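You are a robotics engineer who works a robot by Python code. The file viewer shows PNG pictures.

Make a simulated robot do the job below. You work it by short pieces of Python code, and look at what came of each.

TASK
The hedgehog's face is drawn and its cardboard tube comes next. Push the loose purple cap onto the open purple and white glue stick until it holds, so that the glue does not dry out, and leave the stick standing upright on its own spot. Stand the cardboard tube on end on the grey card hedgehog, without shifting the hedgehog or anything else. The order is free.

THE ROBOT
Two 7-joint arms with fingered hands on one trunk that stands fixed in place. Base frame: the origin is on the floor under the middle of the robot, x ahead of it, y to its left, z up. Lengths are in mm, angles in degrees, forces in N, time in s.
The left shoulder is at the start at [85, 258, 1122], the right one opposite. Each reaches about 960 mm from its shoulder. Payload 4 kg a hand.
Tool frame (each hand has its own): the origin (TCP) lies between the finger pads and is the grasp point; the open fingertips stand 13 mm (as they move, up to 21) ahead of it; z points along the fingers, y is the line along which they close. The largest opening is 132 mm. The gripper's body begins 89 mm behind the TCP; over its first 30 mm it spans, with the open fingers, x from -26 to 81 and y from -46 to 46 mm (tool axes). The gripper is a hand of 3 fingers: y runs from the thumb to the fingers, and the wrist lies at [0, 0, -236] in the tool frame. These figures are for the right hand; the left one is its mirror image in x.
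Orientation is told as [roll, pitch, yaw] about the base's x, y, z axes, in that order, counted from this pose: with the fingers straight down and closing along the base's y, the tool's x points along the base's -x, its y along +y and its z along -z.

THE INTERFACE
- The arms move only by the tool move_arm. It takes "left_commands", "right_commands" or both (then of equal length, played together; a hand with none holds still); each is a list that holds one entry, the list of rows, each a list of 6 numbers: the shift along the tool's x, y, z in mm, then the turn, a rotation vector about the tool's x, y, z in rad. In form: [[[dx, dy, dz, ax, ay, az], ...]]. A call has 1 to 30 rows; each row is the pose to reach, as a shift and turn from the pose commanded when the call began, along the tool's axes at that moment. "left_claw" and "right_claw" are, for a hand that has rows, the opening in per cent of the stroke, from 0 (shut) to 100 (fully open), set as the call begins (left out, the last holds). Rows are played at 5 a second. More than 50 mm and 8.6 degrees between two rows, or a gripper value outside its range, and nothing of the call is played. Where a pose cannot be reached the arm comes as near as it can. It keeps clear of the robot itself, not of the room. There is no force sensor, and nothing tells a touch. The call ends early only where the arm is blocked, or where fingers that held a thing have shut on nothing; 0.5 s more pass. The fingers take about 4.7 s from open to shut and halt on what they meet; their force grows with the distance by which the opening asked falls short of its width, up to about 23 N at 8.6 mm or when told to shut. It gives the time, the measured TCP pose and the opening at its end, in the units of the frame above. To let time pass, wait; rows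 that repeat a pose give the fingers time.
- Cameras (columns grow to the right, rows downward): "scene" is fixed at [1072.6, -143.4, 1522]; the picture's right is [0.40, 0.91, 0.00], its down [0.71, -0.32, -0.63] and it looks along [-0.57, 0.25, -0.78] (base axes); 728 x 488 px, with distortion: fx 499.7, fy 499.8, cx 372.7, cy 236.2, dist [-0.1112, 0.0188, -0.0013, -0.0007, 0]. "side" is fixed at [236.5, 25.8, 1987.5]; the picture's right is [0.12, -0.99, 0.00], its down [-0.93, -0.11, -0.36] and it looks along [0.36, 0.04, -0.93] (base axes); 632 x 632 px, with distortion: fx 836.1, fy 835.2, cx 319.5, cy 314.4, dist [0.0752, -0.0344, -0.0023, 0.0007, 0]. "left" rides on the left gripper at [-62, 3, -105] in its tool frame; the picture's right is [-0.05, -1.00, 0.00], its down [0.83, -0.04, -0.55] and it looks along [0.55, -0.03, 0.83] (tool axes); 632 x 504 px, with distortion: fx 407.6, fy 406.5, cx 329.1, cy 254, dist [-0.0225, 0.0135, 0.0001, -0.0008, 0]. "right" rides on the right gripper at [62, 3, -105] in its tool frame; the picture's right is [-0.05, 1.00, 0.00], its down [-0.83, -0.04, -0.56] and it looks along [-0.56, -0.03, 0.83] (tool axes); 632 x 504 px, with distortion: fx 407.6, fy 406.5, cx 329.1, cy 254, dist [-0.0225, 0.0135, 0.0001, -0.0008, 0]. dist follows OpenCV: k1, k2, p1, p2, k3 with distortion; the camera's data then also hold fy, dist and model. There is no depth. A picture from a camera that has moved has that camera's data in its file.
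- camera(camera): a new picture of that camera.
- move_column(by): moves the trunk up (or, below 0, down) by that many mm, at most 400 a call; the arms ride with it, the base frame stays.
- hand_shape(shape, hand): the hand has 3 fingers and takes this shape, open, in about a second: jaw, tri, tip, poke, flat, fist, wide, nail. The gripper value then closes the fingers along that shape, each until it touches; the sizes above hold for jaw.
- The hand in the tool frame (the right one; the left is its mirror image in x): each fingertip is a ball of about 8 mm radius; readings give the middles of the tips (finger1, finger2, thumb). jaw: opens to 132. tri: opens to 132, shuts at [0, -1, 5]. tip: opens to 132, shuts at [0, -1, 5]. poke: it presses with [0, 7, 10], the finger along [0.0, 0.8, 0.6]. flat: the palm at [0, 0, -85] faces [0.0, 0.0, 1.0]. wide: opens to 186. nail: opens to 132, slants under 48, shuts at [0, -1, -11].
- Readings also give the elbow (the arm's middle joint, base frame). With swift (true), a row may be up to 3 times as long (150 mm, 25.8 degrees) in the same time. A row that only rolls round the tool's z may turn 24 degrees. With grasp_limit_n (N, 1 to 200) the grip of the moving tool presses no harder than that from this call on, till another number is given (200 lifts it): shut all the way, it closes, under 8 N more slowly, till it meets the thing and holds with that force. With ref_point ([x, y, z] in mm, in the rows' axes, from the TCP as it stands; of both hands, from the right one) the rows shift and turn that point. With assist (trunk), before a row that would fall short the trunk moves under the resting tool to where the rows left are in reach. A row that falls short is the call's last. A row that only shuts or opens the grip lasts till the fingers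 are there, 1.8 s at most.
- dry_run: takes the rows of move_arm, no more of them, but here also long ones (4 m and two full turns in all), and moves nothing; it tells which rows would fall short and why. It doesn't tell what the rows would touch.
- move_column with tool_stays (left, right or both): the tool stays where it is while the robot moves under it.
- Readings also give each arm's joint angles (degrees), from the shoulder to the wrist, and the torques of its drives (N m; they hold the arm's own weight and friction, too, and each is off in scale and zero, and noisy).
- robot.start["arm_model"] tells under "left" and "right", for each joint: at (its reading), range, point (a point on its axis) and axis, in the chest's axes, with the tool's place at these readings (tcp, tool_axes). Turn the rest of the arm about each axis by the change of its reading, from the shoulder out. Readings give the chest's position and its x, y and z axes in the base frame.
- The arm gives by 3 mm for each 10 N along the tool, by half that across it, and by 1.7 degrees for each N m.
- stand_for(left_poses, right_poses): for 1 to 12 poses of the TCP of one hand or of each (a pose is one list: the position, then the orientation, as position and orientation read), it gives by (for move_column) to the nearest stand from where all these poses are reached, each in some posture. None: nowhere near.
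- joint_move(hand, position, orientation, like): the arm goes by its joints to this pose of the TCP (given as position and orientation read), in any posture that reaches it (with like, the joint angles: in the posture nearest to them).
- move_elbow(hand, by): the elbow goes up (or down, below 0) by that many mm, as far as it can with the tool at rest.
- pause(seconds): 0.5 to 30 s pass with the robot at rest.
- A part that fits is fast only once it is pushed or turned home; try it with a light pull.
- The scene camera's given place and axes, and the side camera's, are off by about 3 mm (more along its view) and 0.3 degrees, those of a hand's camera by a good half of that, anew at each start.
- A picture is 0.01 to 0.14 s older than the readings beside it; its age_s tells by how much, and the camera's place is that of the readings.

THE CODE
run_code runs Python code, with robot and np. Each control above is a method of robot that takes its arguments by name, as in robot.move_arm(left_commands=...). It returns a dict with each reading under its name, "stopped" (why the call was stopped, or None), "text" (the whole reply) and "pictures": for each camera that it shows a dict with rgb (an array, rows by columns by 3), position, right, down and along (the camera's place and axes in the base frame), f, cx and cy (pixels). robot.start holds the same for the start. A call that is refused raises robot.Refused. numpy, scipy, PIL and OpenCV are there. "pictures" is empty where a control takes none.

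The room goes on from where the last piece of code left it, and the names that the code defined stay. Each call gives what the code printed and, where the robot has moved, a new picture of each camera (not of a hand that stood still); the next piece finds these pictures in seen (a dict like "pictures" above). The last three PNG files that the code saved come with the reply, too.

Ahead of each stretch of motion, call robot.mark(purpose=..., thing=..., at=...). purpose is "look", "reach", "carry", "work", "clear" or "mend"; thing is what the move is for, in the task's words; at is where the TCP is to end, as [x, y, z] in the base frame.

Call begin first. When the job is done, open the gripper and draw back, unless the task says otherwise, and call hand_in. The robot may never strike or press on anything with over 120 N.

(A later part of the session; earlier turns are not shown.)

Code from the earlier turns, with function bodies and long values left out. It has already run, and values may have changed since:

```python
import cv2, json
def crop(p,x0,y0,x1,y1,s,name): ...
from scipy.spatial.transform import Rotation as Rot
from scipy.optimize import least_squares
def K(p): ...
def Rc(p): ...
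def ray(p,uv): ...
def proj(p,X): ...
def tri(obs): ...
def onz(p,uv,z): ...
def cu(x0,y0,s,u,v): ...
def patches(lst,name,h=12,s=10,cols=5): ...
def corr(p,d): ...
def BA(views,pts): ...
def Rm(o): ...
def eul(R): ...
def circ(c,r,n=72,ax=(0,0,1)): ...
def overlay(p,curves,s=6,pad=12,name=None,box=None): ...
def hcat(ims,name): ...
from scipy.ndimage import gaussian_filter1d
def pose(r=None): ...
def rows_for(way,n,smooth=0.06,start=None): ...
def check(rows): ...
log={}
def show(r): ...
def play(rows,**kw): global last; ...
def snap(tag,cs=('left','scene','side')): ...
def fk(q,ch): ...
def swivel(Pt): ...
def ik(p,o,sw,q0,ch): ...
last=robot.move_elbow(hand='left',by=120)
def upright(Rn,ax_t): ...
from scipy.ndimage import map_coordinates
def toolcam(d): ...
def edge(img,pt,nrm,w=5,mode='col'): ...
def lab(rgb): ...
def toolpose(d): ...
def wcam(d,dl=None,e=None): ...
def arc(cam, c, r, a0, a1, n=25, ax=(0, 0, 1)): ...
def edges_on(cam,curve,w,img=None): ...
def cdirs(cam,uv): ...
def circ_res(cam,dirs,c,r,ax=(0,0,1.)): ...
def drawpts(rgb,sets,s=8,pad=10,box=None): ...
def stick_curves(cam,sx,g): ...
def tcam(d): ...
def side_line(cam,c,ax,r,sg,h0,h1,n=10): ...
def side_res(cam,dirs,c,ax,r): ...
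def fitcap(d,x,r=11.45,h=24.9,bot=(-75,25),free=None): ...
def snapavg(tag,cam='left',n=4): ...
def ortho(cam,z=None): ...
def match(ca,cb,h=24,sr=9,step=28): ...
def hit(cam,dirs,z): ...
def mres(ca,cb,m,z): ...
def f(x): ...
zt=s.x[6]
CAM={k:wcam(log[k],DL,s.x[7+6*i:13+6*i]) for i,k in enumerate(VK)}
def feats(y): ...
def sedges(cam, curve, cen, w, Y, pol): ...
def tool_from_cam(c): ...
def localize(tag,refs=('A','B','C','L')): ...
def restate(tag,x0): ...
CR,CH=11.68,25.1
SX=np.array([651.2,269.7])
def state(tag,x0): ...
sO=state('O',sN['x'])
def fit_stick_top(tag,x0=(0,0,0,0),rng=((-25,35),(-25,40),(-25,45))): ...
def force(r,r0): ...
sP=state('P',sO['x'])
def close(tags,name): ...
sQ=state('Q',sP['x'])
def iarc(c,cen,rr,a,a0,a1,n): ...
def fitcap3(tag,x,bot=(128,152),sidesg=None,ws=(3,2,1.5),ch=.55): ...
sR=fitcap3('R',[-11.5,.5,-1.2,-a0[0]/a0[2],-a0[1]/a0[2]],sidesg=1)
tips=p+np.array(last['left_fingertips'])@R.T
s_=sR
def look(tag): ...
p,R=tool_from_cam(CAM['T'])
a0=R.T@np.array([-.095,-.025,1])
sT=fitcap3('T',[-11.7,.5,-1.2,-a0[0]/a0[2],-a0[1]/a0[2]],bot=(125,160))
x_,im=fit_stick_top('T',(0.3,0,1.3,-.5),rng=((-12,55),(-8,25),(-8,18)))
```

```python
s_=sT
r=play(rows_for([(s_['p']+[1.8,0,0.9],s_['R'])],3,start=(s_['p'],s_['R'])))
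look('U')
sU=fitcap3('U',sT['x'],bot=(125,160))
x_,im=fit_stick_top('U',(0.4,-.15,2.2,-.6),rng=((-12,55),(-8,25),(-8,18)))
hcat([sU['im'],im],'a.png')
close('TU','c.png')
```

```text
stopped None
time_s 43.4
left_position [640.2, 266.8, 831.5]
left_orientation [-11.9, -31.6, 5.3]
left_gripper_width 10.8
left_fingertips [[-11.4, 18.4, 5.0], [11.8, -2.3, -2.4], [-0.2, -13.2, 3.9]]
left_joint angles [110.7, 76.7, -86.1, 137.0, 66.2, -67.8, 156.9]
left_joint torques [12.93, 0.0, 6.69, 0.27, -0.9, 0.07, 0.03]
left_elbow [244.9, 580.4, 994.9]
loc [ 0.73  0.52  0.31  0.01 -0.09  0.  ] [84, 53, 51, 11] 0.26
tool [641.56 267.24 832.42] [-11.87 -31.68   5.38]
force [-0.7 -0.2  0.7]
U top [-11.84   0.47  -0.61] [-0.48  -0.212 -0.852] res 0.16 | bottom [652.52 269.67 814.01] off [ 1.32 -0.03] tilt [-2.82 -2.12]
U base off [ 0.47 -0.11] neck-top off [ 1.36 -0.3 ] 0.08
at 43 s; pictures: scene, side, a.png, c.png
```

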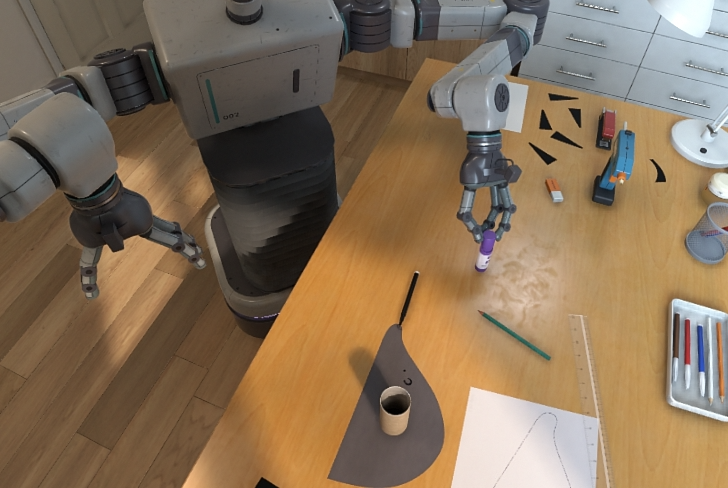

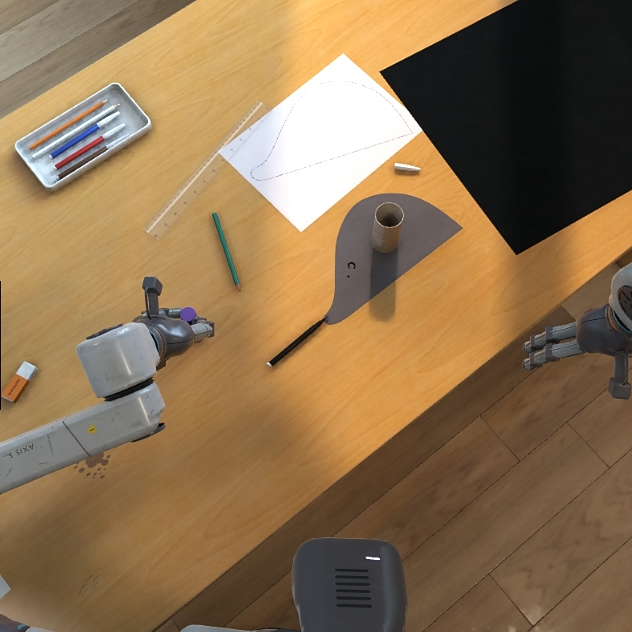

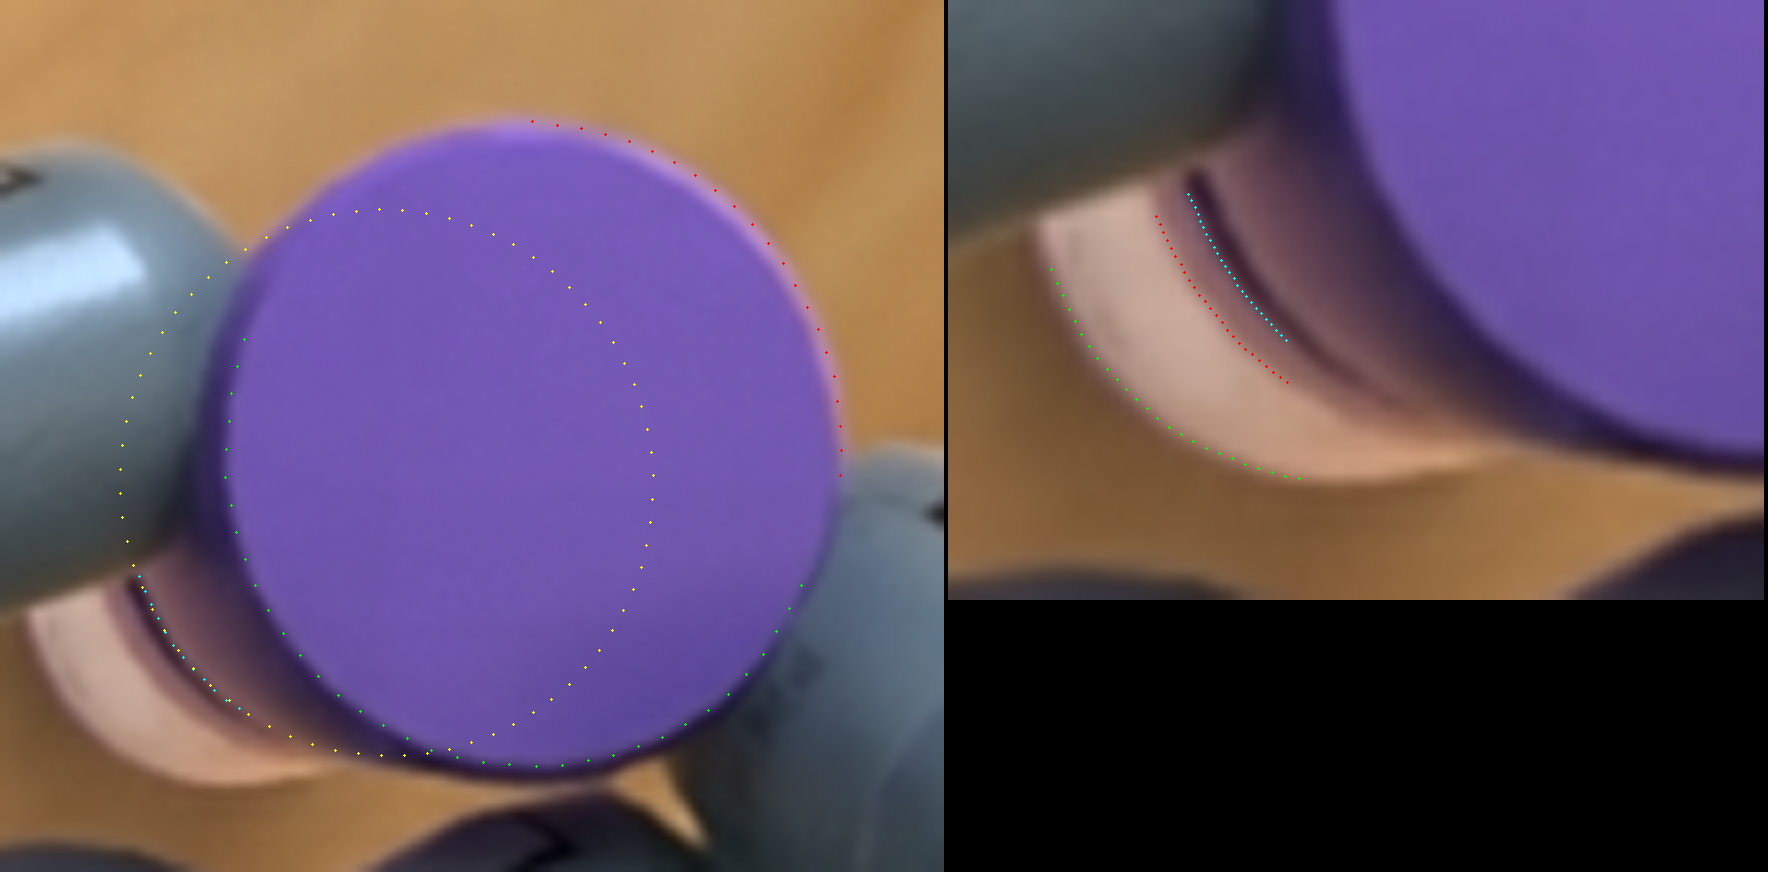

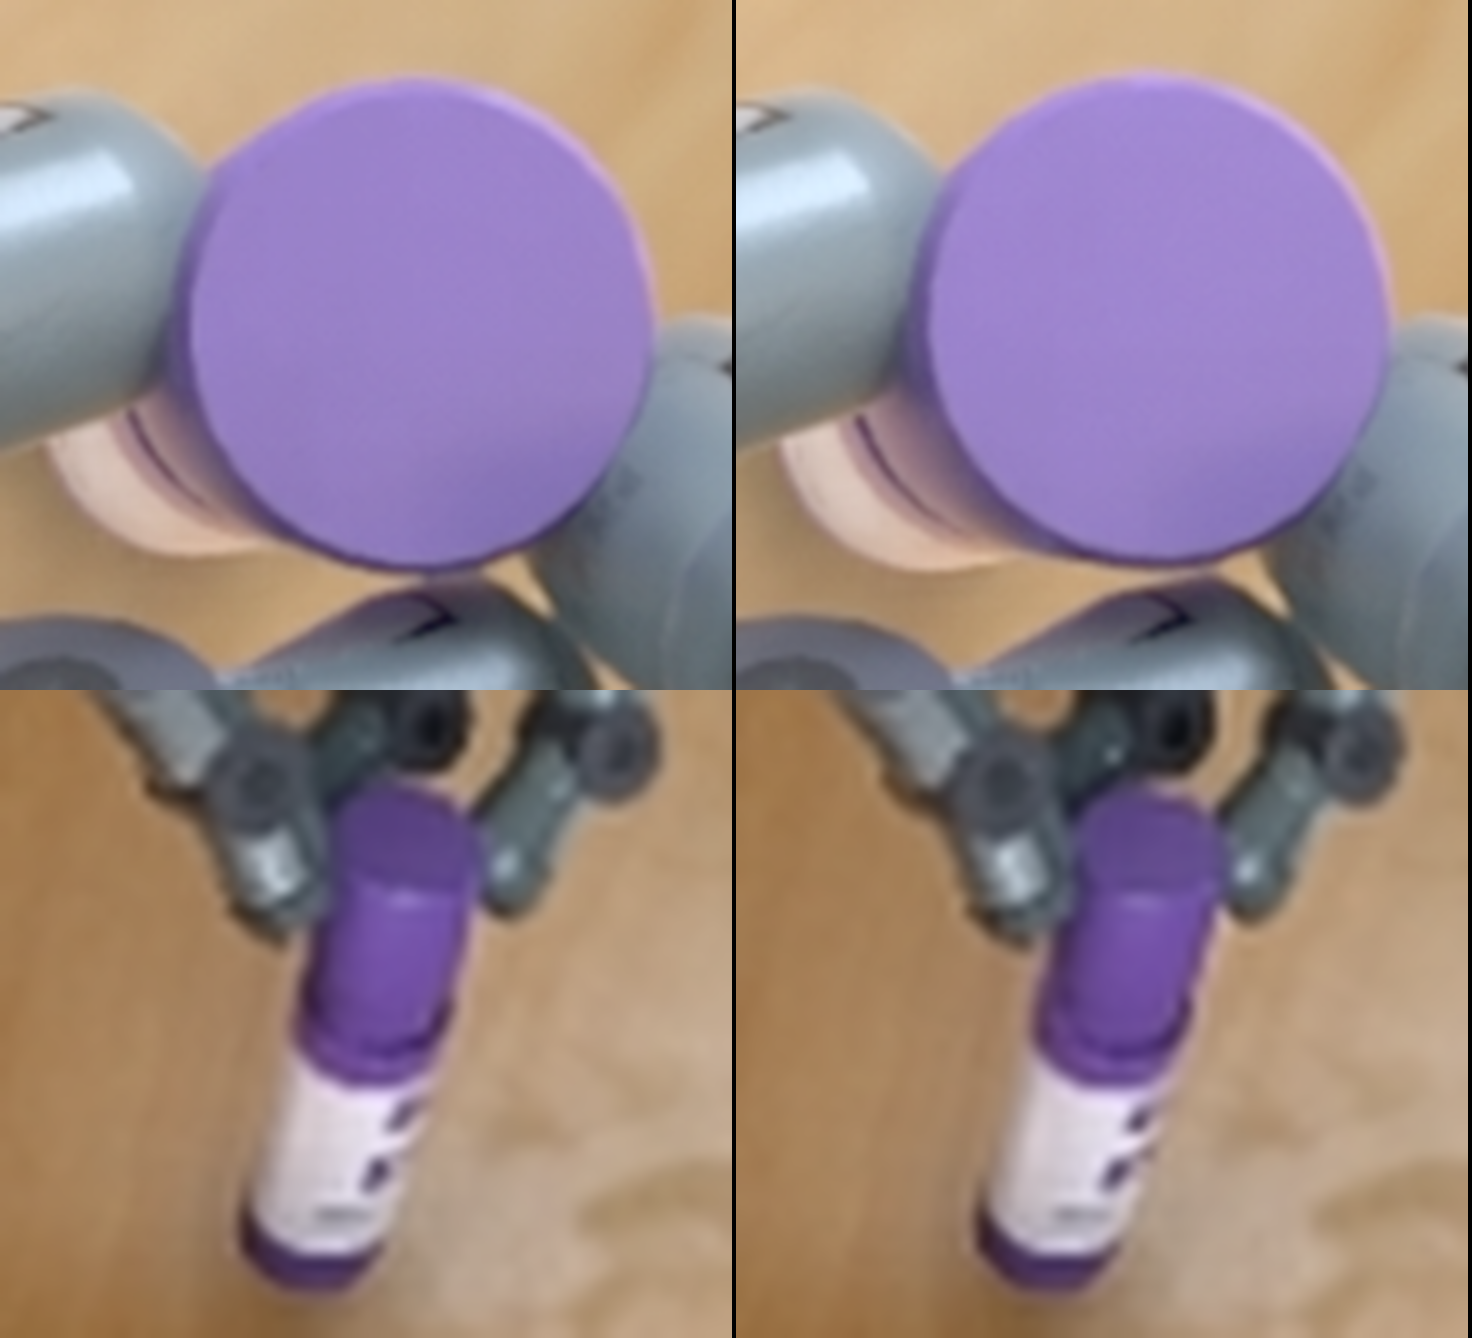

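```python
s_=sU
Rd=Rot.from_euler('y',-4.5,degrees=True).as_matrix()
pt=s_['b']+[1.0,0,.35]+Rd@(s_['p']-s_['b'])
r=play(rows_for([(pt,Rd@s_['R'])],6,start=(s_['p'],s_['R'])))
look('V')
sV=fitcap3('V',sU['x'],bot=(115,160))
x_,im=fit_stick_top('V',(0.4,-.15,1.5,-.3),rng=((-12,45),(-8,20),(-8,25)))
hcat([sV['im'],im],'a.png')
close('UV','c.png')
```

```text
stopped None
time_s 44.8
left_position [640.4, 267.0, 831.6]
left_orientation [-12.1, -36.1, 5.6]
left_gripper_width 10.8
left_fingertips [[-11.4, 18.4, 5.0], [11.8, -2.3, -2.4], [-0.2, -13.2, 3.9]]
left_joint angles [108.8, 78.6, -86.9, 139.3, 59.2, -64.7, 159.1]
left_joint torques [11.22, 0.83, 5.94, 1.11, -0.93, 0.16, 0.06]
left_elbow [235.1, 585.7, 992.4]
loc [ 1.    0.54  1.1  -0.01 -0.04 -0.05] [78, 53, 51, 8] 0.27
tool [641.77 267.41 832.54] [-12.14 -36.12   5.56]
force [-0.3  0.1  0.7]
V top [-12.24   0.42  -0.65] [-0.538 -0.209 -0.816] res 0.28 | bottom [652.69 269.86 815.16] off [1.49 0.16] tilt [-3.32 -2.22]
V base off [1.67 1.26] neck-top off [ 0.17 -0.29] 0.35
at 45 s; pictures: scene, left, side, a.png, c.png
```

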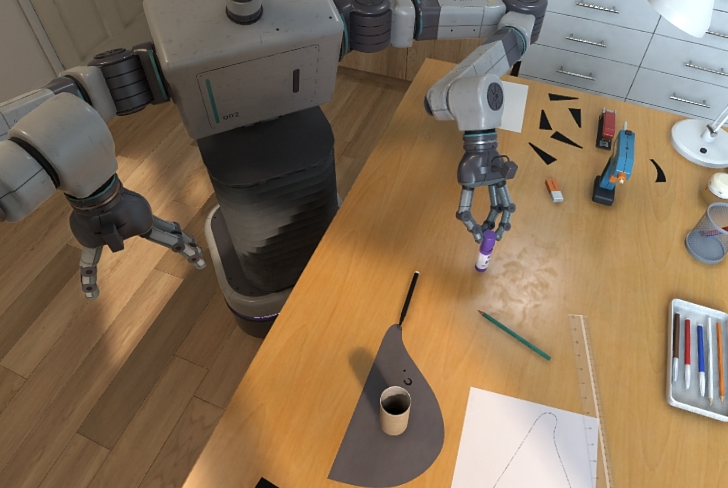

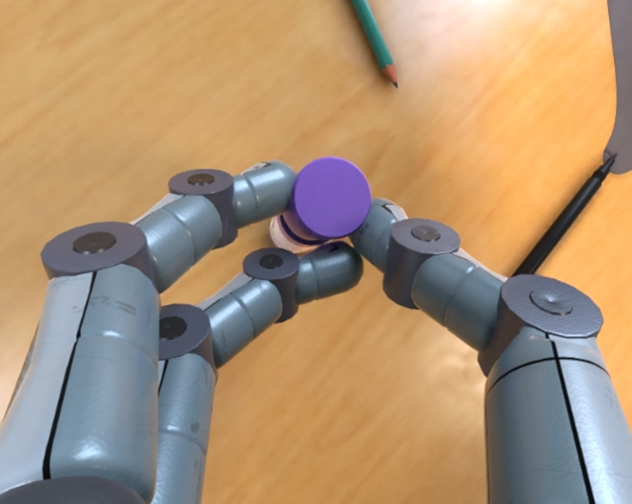

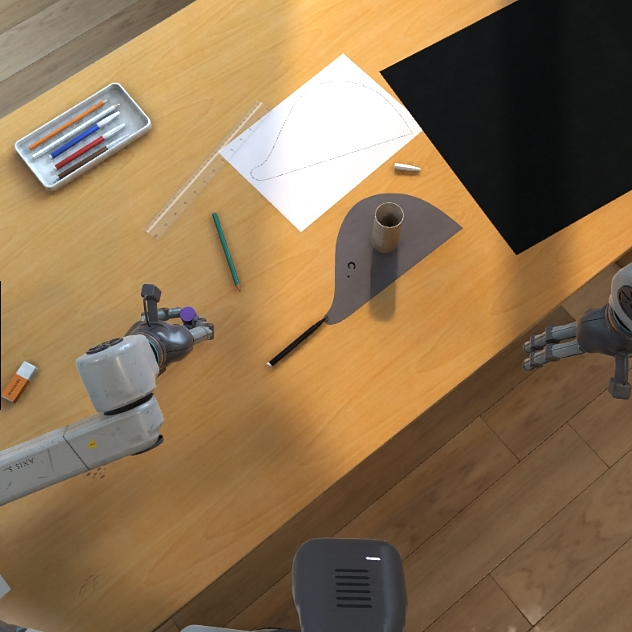

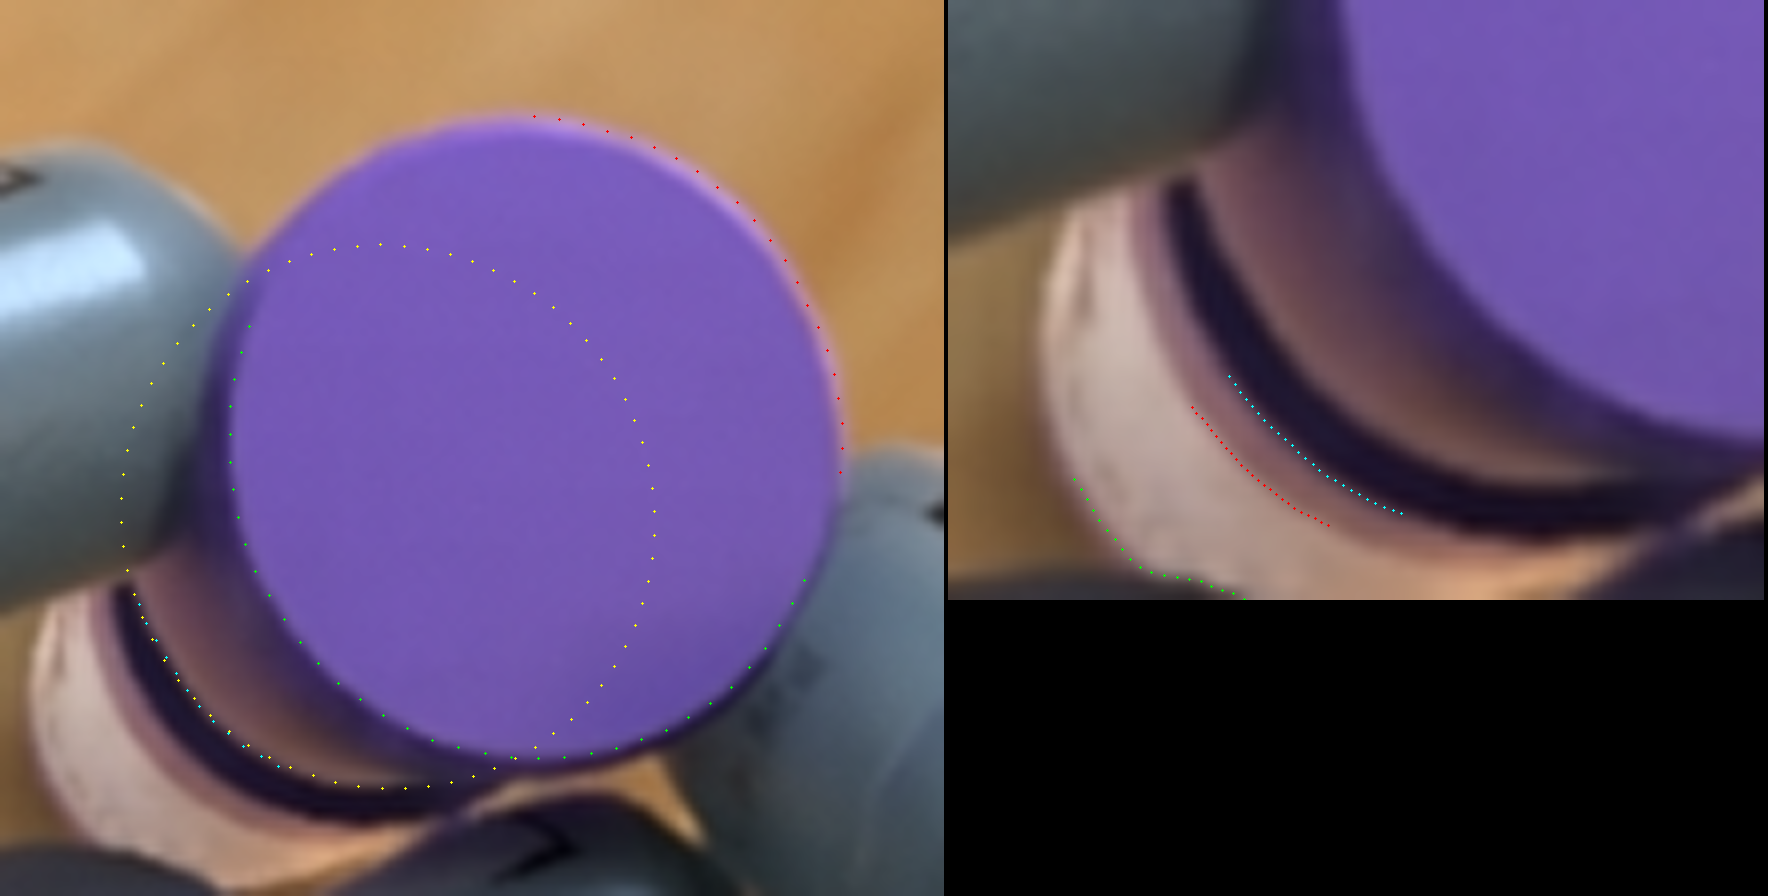

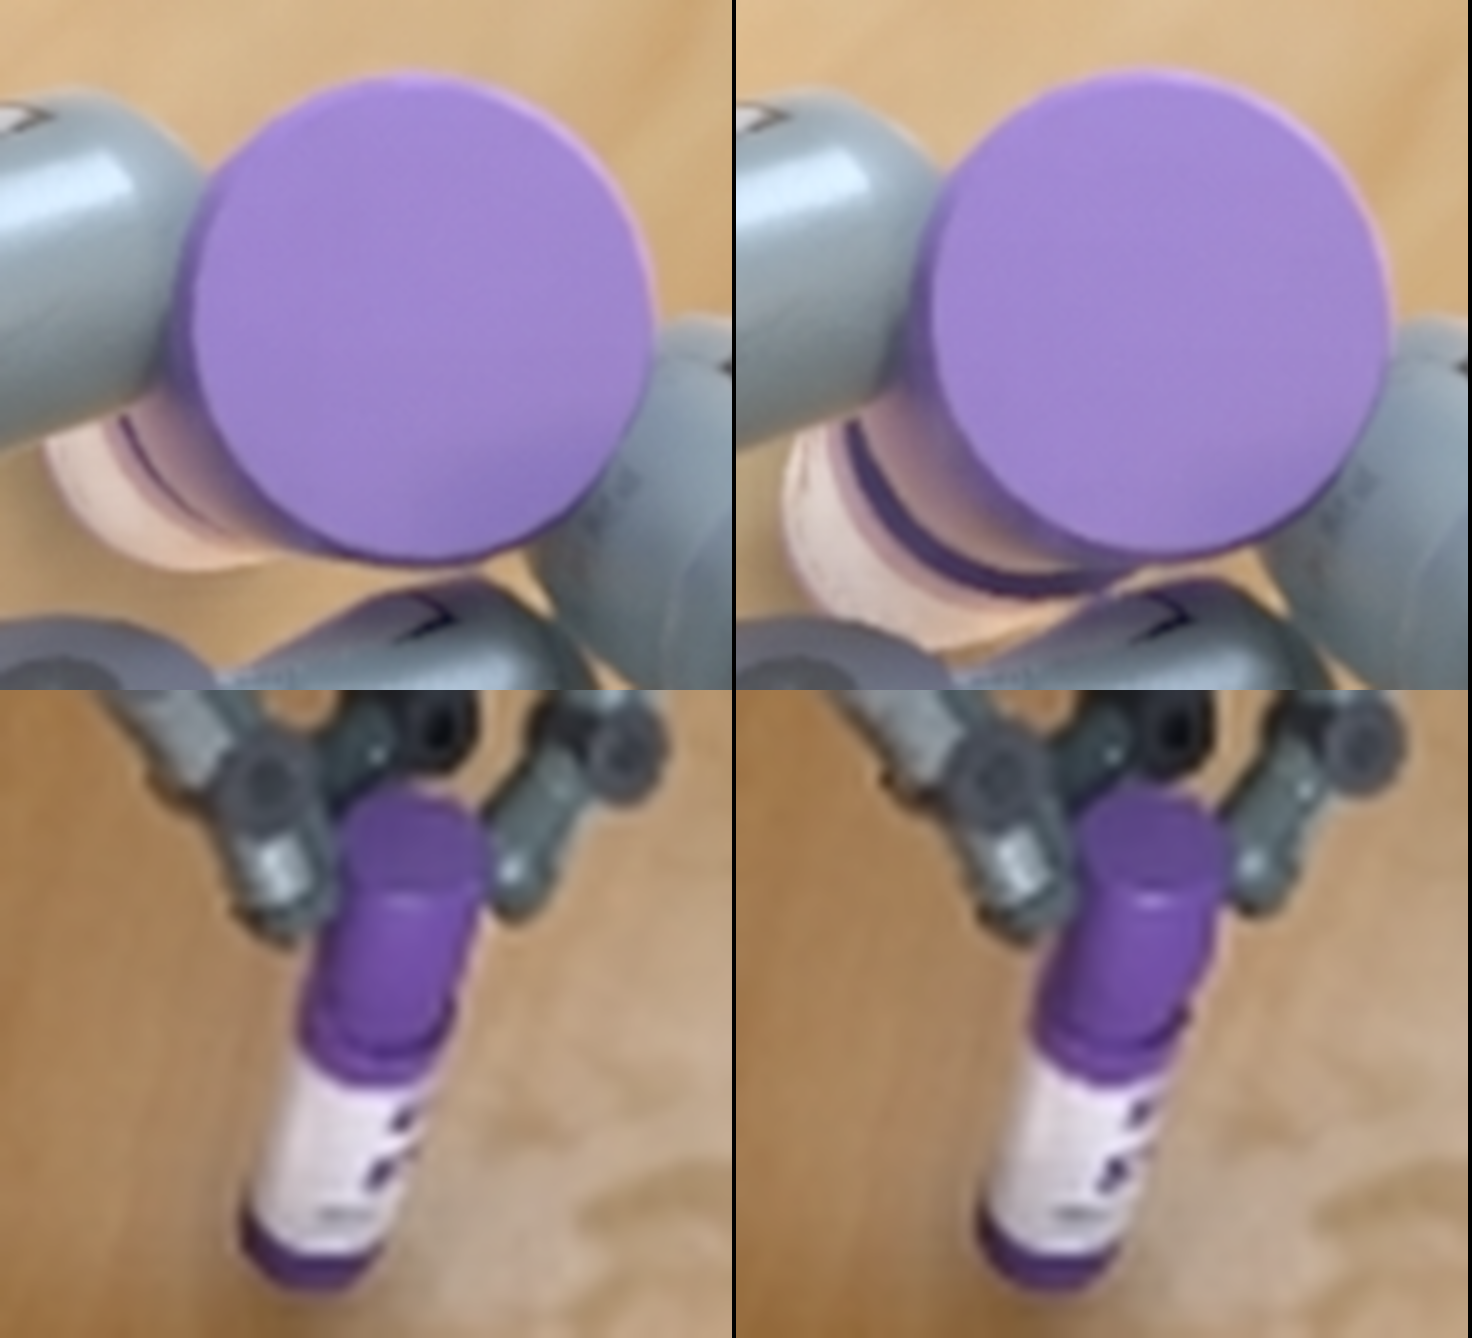

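```python
def band(tag,s_,neck,psis):
    c=CAM[tag];Y=(lab(c['rgb'])[...,0]/255.)**2.2
    cen=np.r_[SX+neck,zt+63.8];out=[]
    v=c['position'][:2]-cen[:2];az0=np.degrees(np.arctan2(v[1],v[0]))
    rr=np.arange(8.5,13.6,.04);strip=[]
    for az in psis:
        pr=0
        for da in(-2,0,2):
            u=np.array([np.cos(np.radians(az+da)),np.sin(np.radians(az+da)),0])
            U=proj(c,cen+np.outer(rr,u));pr=pr+map_coordinates(Y,U[:,::-1].T,order=3)/3
        strip.append(pr)
    return az0,np.linalg.norm(v),rr,np.array(strip)
azs=np.arange(110,215,2);ims=[];BD={}
for tag,s_,nk in [('O',sO,(-.95,-.55)),('P',sP,(-.05,-1.15)),('Q',sQ,(.17,-.25)),('T',sT,(.66,-.63)),('U',sU,(1.25,-.28)),('V',sV,(.37,-.1))]:
    az0,L,rr,st=band(tag,s_,np.array(nk),azs);BD[tag]=(az0,L,st);print(tag,round(az0),round(L,1),CAM[tag]['position'].round(1))
    im=np.clip(st,0,1)**(1/2.2)*255*1.6
    im=cv2.resize(np.clip(im,0,255).astype(np.uint8),(256,53*12),interpolation=cv2.INTER_LINEAR);im=np.repeat(im[...,None],3,2)
    for r_ in(10,11,12,13): cv2.line(im,(int((r_-8.5)/.04*2),0),(int((r_-8.5)/.04*2),700),(0,255,0),1)
    for a in range(120,215,20): cv2.putText(im,str(a),(2,int((a-110)*6+10)),0,.45,(255,0,0),1)
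    cv2.putText(im,tag,(200,20),0,.7,(255,0,0),2);ims.append(im)
hcat(ims,'g.png')
```

```text
O 119 27.4 [636.9 293.1 952.5]
P 119 27.6 [637.8 292.7 951.5]
Q 121 26.6 [637.9 292.3 957. ]
T 122 28.1 [636.8 292.8 951.8]
U 121 27.6 [638.3 293.1 952.5]
V 134 32.3 [629.2 292.9 952.1]
at 45 s; pictures: g.png
```

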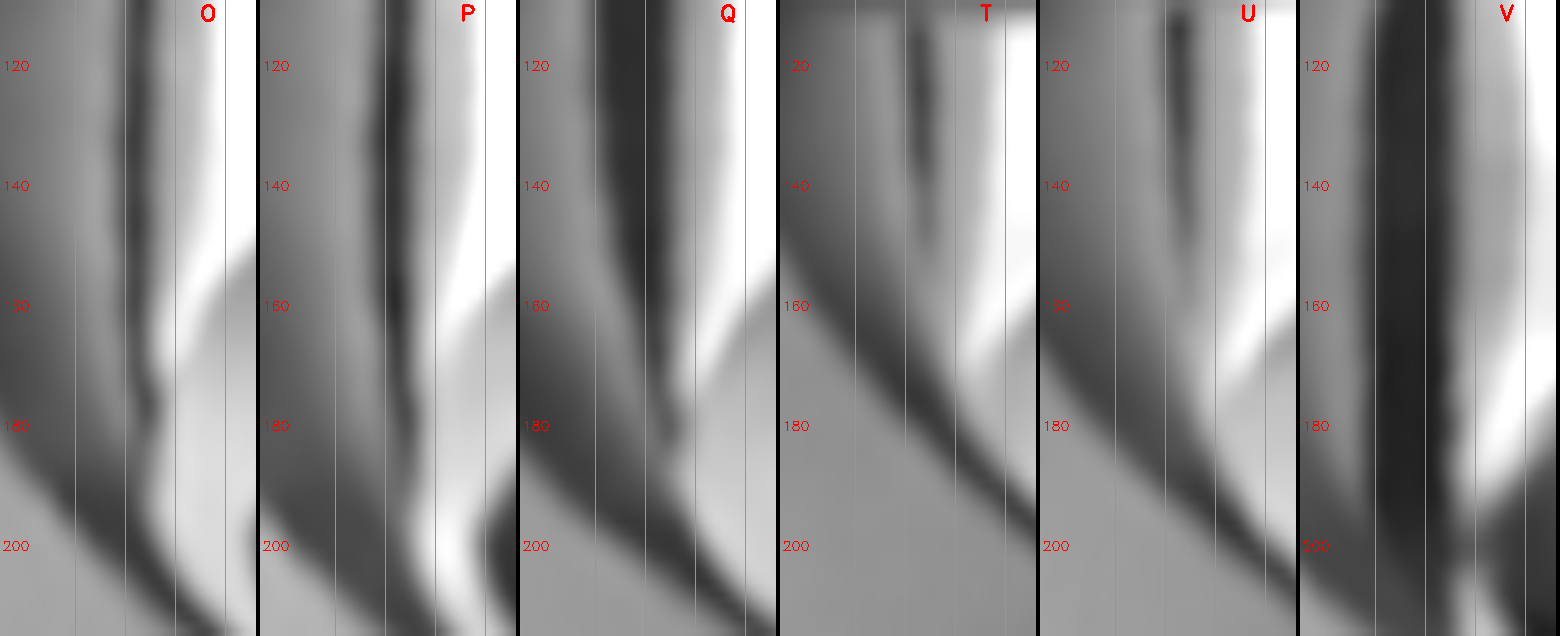

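```python
def bandfit(tag,s_,nk,lean,a0,a1,dark=None):
    az=np.arange(a0,a1+1,3);az0,L,rr,st=band(tag,s_,np.array(nk),az);W=[]
    for pr in st:
        m=(rr>9.6)&(rr<12.2);i=np.flatnonzero(m)[np.argmin(gaussian_filter1d(pr,4)[m])]
        lo=pr[i];thr=lo+.35*(pr[max(i-45,0):i].max()-lo)
        a=i
        while a>0 and pr[a]<thr: a-=1
        b=i
        while b<len(pr)-1 and pr[b]<thr: b+=1
        i=(a+b)//2;a=max(a-12,2);b=min(b+12,len(pr)-3)
        La,Lb=pr[a-2:a+3].mean(),pr[b-2:b+3].mean();d0=min(lo,.07*La)
        W.append((np.sum((La-pr[a:i])/(La-d0))+np.sum((Lb-pr[i:b])/(Lb-d0)))*.04)
    W=np.array(W);u=np.c_[np.cos(np.radians(az)),np.sin(np.radians(az))]
    aw=s_['R']@s_['a'];gap=9.8+s_['b'][2]-814.25-11.6*(u@(aw[:2]-np.array(lean)))-11*np.linalg.norm(lean)
    H=CAM[tag]['position'][2]-(zt+63.8+gap)
    g=gap*(L*np.cos(np.radians(az-az0))-11.6)/H;k=(H+gap)/H
    A=-u*k[:,None];e=np.linalg.lstsq(A,W-g,rcond=None)[0]
    e3=np.linalg.lstsq(np.c_[A,np.ones(len(az))],W-g,rcond=None)[0]
    print(tag,'cap-neck',(e-9.8*np.array(lean)).round(2),'res',np.std(A@e+g-W).round(3),'free',e3.round(2),'W',W[::3].round(2))
    return e
bandfit('O',sO,(-.95,-.55),(-1.26/73.6,-.37/73.6),112,160)
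bandfit('P',sP,(-.05,-1.15),(-.24/73.6,-1.02/73.6),112,160)
bandfit('Q',sQ,(.17,-.25),(0,0),112,160)
bandfit('T',sT,(.66,-.63),(.35/73.6,-.17/73.6),116,150)
bandfit('U',sU,(1.25,-.28),(1/73.6,.2/73.6),116,155)
bandfit('V',sV,(.37,-.1),(0,0),104,185);
fit_stick_top('V',(0.4,-.15,.4,-.3),rng=((-40,-3),(-30,25),(-30,50)));
sV=fitcap3('V',sV['x'],bot=(85,162))
```

```text
O cap-neck [0.37 0.54] res 0.021 free [0.09 0.59 0.15] W [0.72 0.77 0.81 0.78 0.82 0.71]
P cap-neck [0.36 0.48] res 0.034 free [0.05 0.62 0.41] W [0.91 1.   1.02 0.98 0.95 0.95]
Q cap-neck [ 0.05 -0.18] res 0.045 free [-0.74  0.57  1.17] W [1.81 1.76 1.63 1.53 1.4  1.2 ]
T cap-neck [-0.88 -0.03] res 0.163 free [-0.75 -0.15 -0.13] W [ 0.64  0.64  0.55 -0.  ]
U cap-neck [-0.96 -0.13] res 0.092 free [ 0.4  -1.31 -1.8 ] W [0.75 0.68 0.53 0.44 0.02]
V cap-neck [0.85 0.2 ] res 0.153 free [-0.52  1.17  1.67] W [1.5  1.86 1.94 1.99 1.98 2.04 1.99 1.96 1.92 1.87]
V base off [0.69 0.52] neck-top off [ 0.15 -2.08] 1.05
V top [-12.26   0.42  -0.7 ] [-0.536 -0.212 -0.817] res 0.28 | bottom [652.74 269.94 815.22] off [1.54 0.24] tilt [-3.45 -2.39]
at 45 s; pictures: none, as the robot has not moved
```

```python
s_=sV
def about(s_,d,rx=0,ry=0):
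    Rd=Rot.from_rotvec(np.radians([rx,ry,0])).as_matrix()
    return (s_['b']+np.array(d)+Rd@(s_['p']-s_['b']),Rd@s_['R'])
rows=np.r_[rows_for([about(s_,[-1.9,-.55,1.0],0,-3)],3,start=(s_['p'],s_['R'])),
           rows_for([about(s_,[-1.9,-.55,0.1],0,-3)],1,start=(s_['p'],s_['R'])),
           rows_for([about(s_,[-1.9,-.55,-.65],0,-3)],1,start=(s_['p'],s_['R']))]
r=play(rows)
look('W')
sW=fitcap3('W',sV['x'],bot=(95,160),ws=(2,1.5))
x_,im=fit_stick_top('W',(0.4,-.15,.4,-.3),rng=((-50,-25),(-35,20),(-35,25)))
hcat([sW['im'],im],'a.png')
close('VW','c.png')
bandfit('W',sW,(.37,-.1),(0,0),110,165);
```

```text
stopped None
time_s 46.0
left_position [637.3, 266.4, 832.8]
left_orientation [-12.8, -39.1, 6.1]
left_gripper_width 10.8
left_fingertips [[-11.4, 18.4, 5.0], [11.8, -2.3, -2.4], [-0.2, -13.2, 3.9]]
left_joint angles [107.1, 80.4, -87.7, 141.3, 53.6, -62.2, 161.1]
left_joint torques [9.64, 1.11, 4.76, 1.01, -0.53, -0.12, 0.02]
left_elbow [225.1, 588.0, 987.5]
loc [ 1.18  0.6  -0.14 -0.01 -0.1  -0.08] [81, 59, 56, 7] 0.27
tool [638.55 266.89 832.11] [-12.78 -39.22   5.9 ]
force [ 0.2 -0.3  2.7]
W top [-12.57   0.36  -0.8 ] [-0.559 -0.217 -0.801] res 0.27 | bottom [649.92 269.46 815.61] off [-1.28 -0.24] tilt [-4.99 -2.49]
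W base off [-0.73 -0.39] neck-top off [2.15 1.27] 0.98
W cap-neck [-0.19  0.11] res 0.056 free [ 0.51 -0.54 -0.98] W [1.49 1.83 1.96 2.06 1.97 1.87 1.75]
at 46 s; pictures: scene, left, side, a.png, c.png
```

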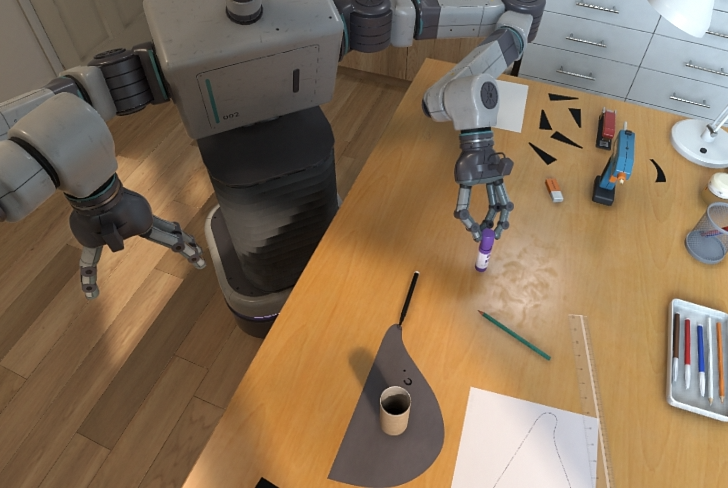

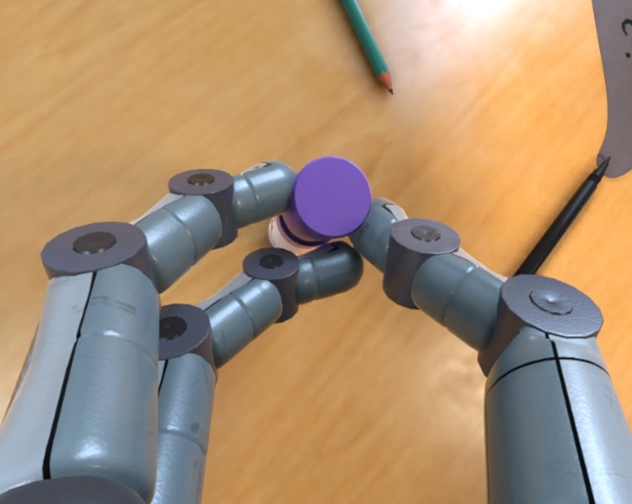

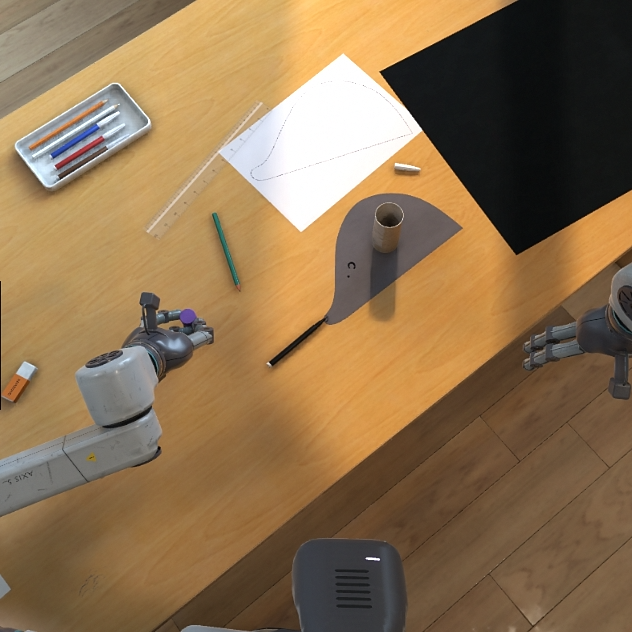

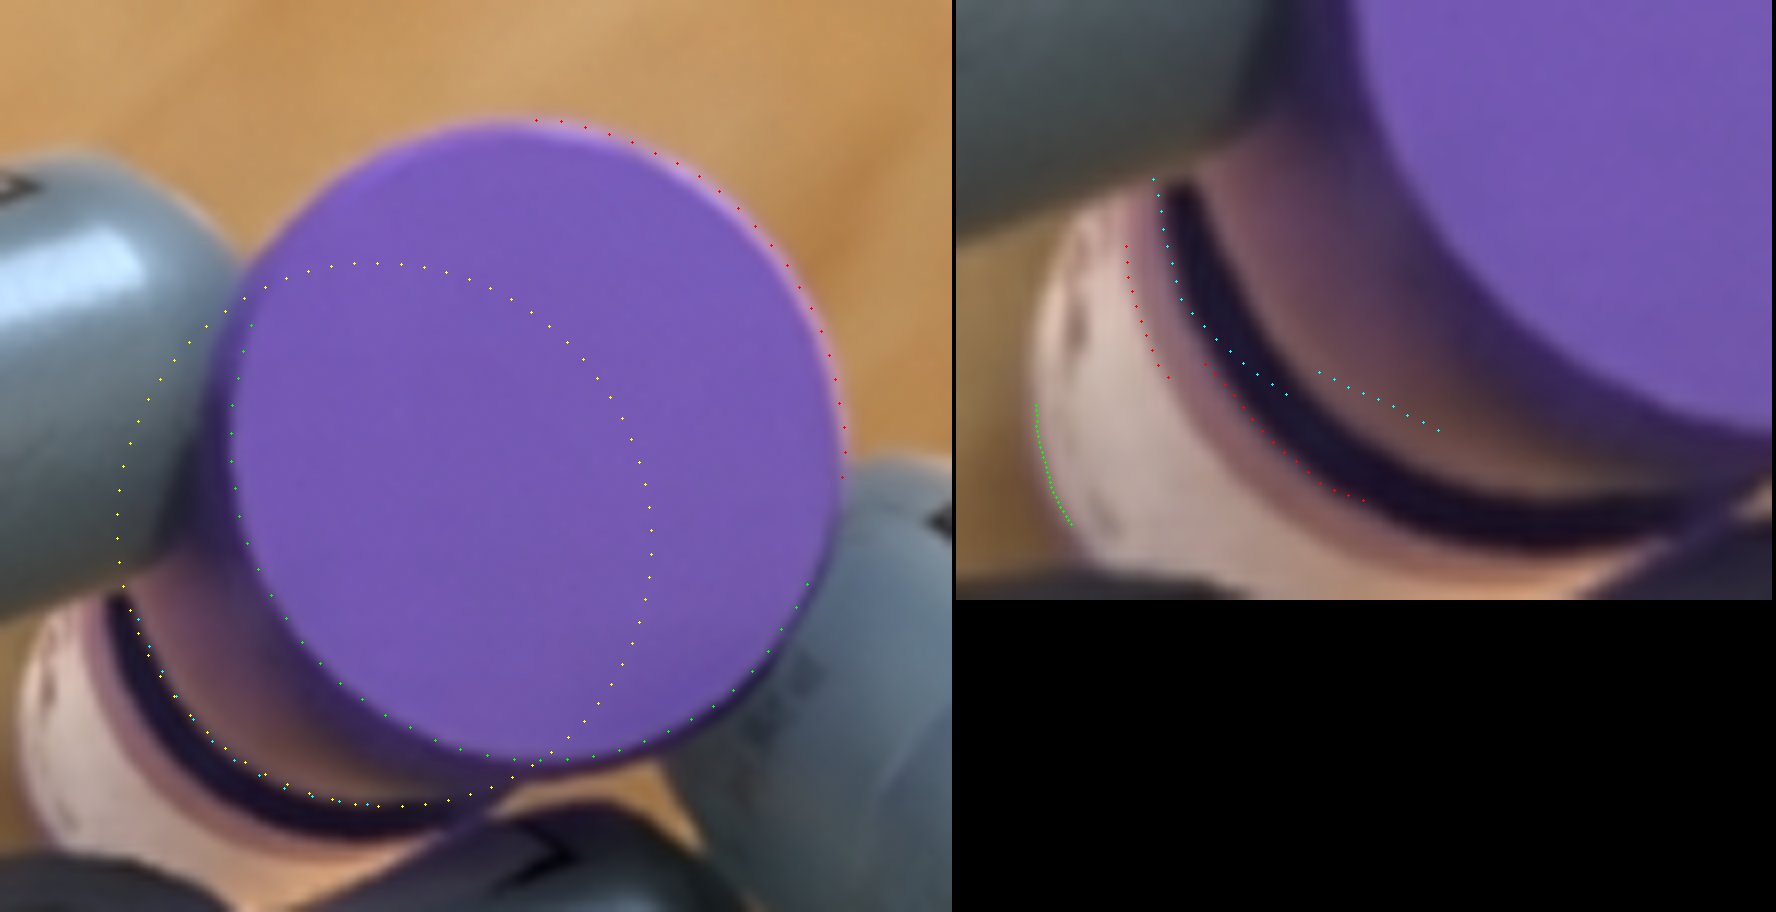

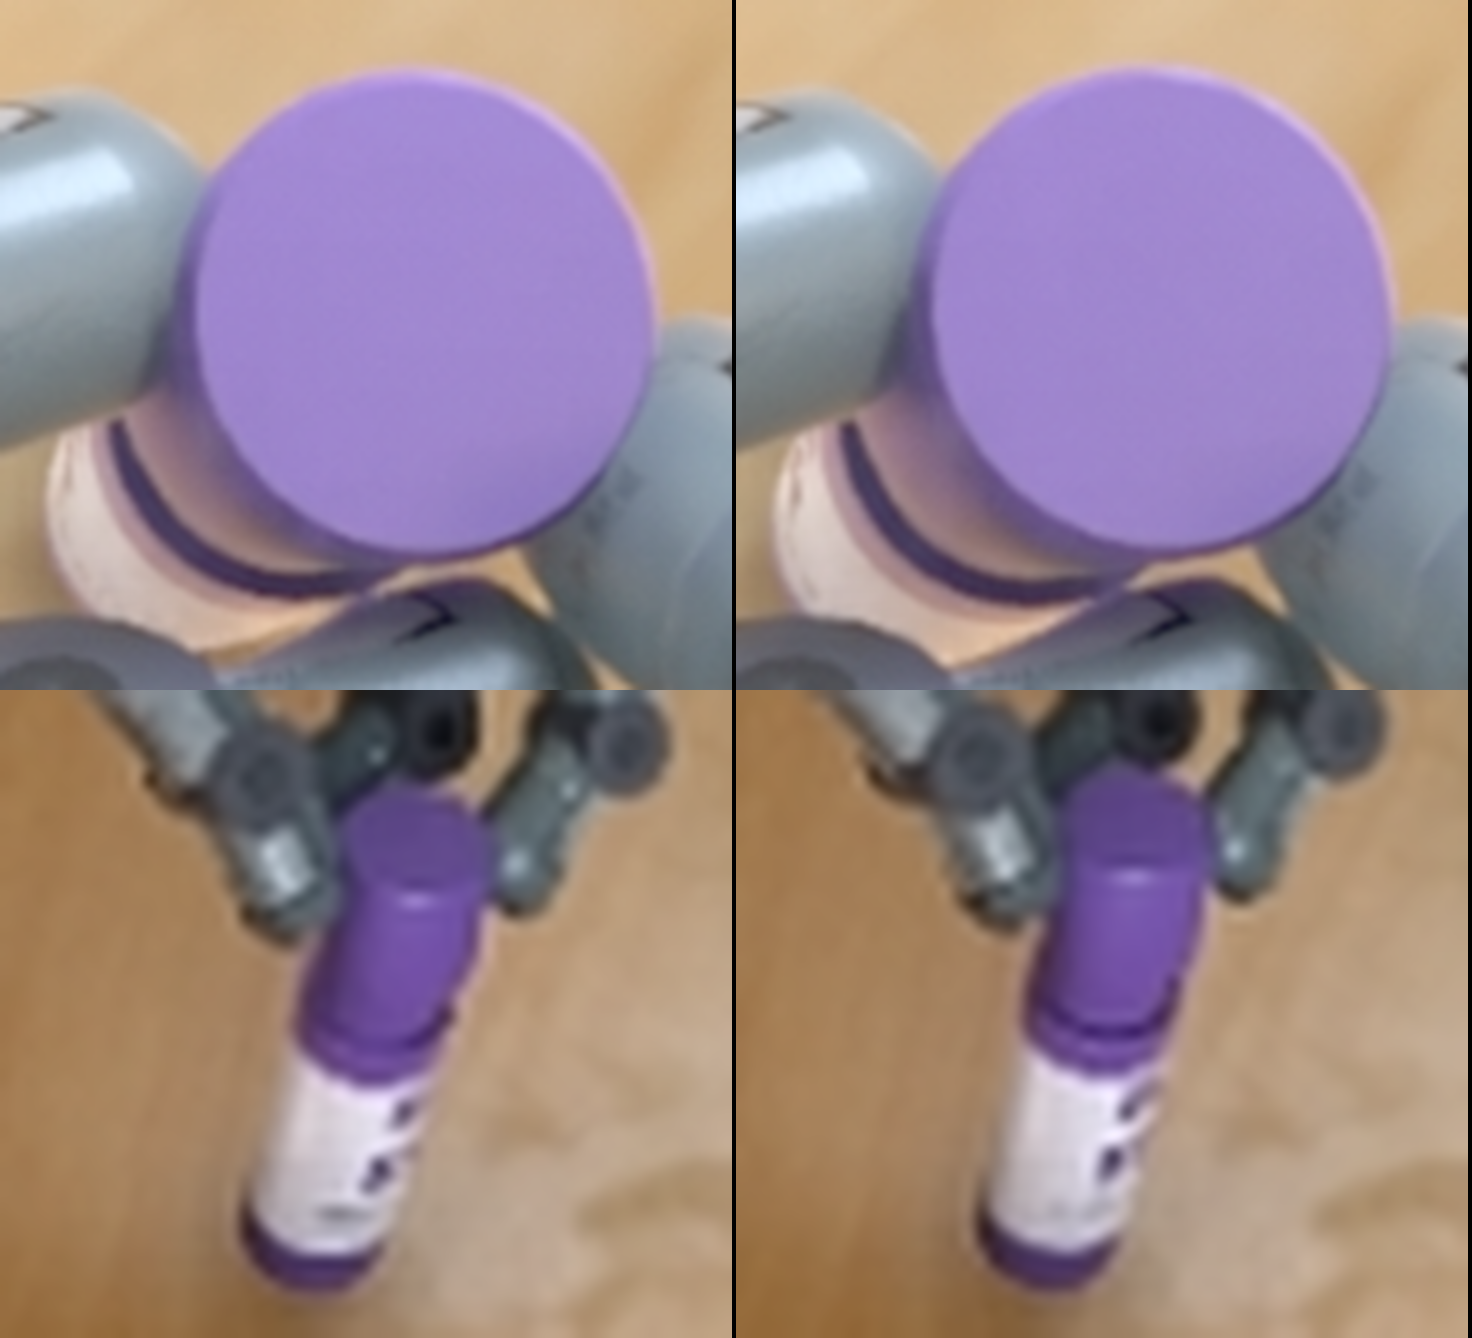

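```python
x_,im0=fit_stick_top('W',(0.4,-.15,-1.8,-.5),rng=((-50,-25),(-35,30),(-35,40)))
bandfit('W',sW,x_[2:]*.87+x_[:2]*.13,(x_[2:]-np.array([.4,-.3]))/73.6,118,175)
s_=sW
r=play(rows_for([about(s_,[-.3,-.3,3.0])],3,start=(s_['p'],s_['R'])))
look('X')
sX=fitcap3('X',sV['x'],bot=(95,160),ws=(3,2,2,1.5))
x_,im=fit_stick_top('X',(0.4,-.15,.4,-.3),rng=((-50,-25),(-35,30),(-35,35)))
hcat([sX['im'],im],'a.png')
close('WX','c.png')
bandfit('X',sX,(.37,-.1),(0,0),118,170);
```

```text
W base off [ 0.   -0.09] neck-top off [-2.13 -0.52] 0.09
W cap-neck [0.59 0.3 ] res 0.11 free [-1.8   1.62  2.54] W [1.96 2.04 2.02 2.04 1.98 2.02 1.98]
stopped None
time_s 47.0
left_position [637.1, 265.7, 833.4]
left_orientation [-12.8, -39.1, 6.0]
left_gripper_width 10.8
left_fingertips [[-11.4, 18.4, 5.0], [11.8, -2.3, -2.4], [-0.2, -13.2, 3.9]]
left_joint angles [107.3, 80.3, -87.4, 141.4, 54.1, -62.6, 161.0]
left_joint torques [11.36, 0.8, 6.6, 0.9, -1.04, 0.05, 0.1]
left_elbow [227.6, 586.3, 989.1]
loc [ 0.92  1.11 -0.03  0.02 -0.03  0.01] [82, 59, 56, 7] 0.25
tool [638.05 266.49 833.82] [-12.76 -39.14   5.9 ]
force [ 0.4 -0.6 -0.3]
X top [-11.97   0.46  -0.63] [-0.5   -0.214 -0.839] res 0.18 | bottom [650.81 268.99 817.  ] off [-0.39 -0.71] tilt [-8.91 -2.27]
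X base off [ 0.31 -0.07] neck-top off [ 0.51 -0.17] 0.12
X cap-neck [-0.87 -0.31] res 0.032 free [-0.73 -0.41 -0.18] W [1.99 2.   1.98 1.71 1.6  1.25]
at 47 s; pictures: scene, side, a.png, c.png
```

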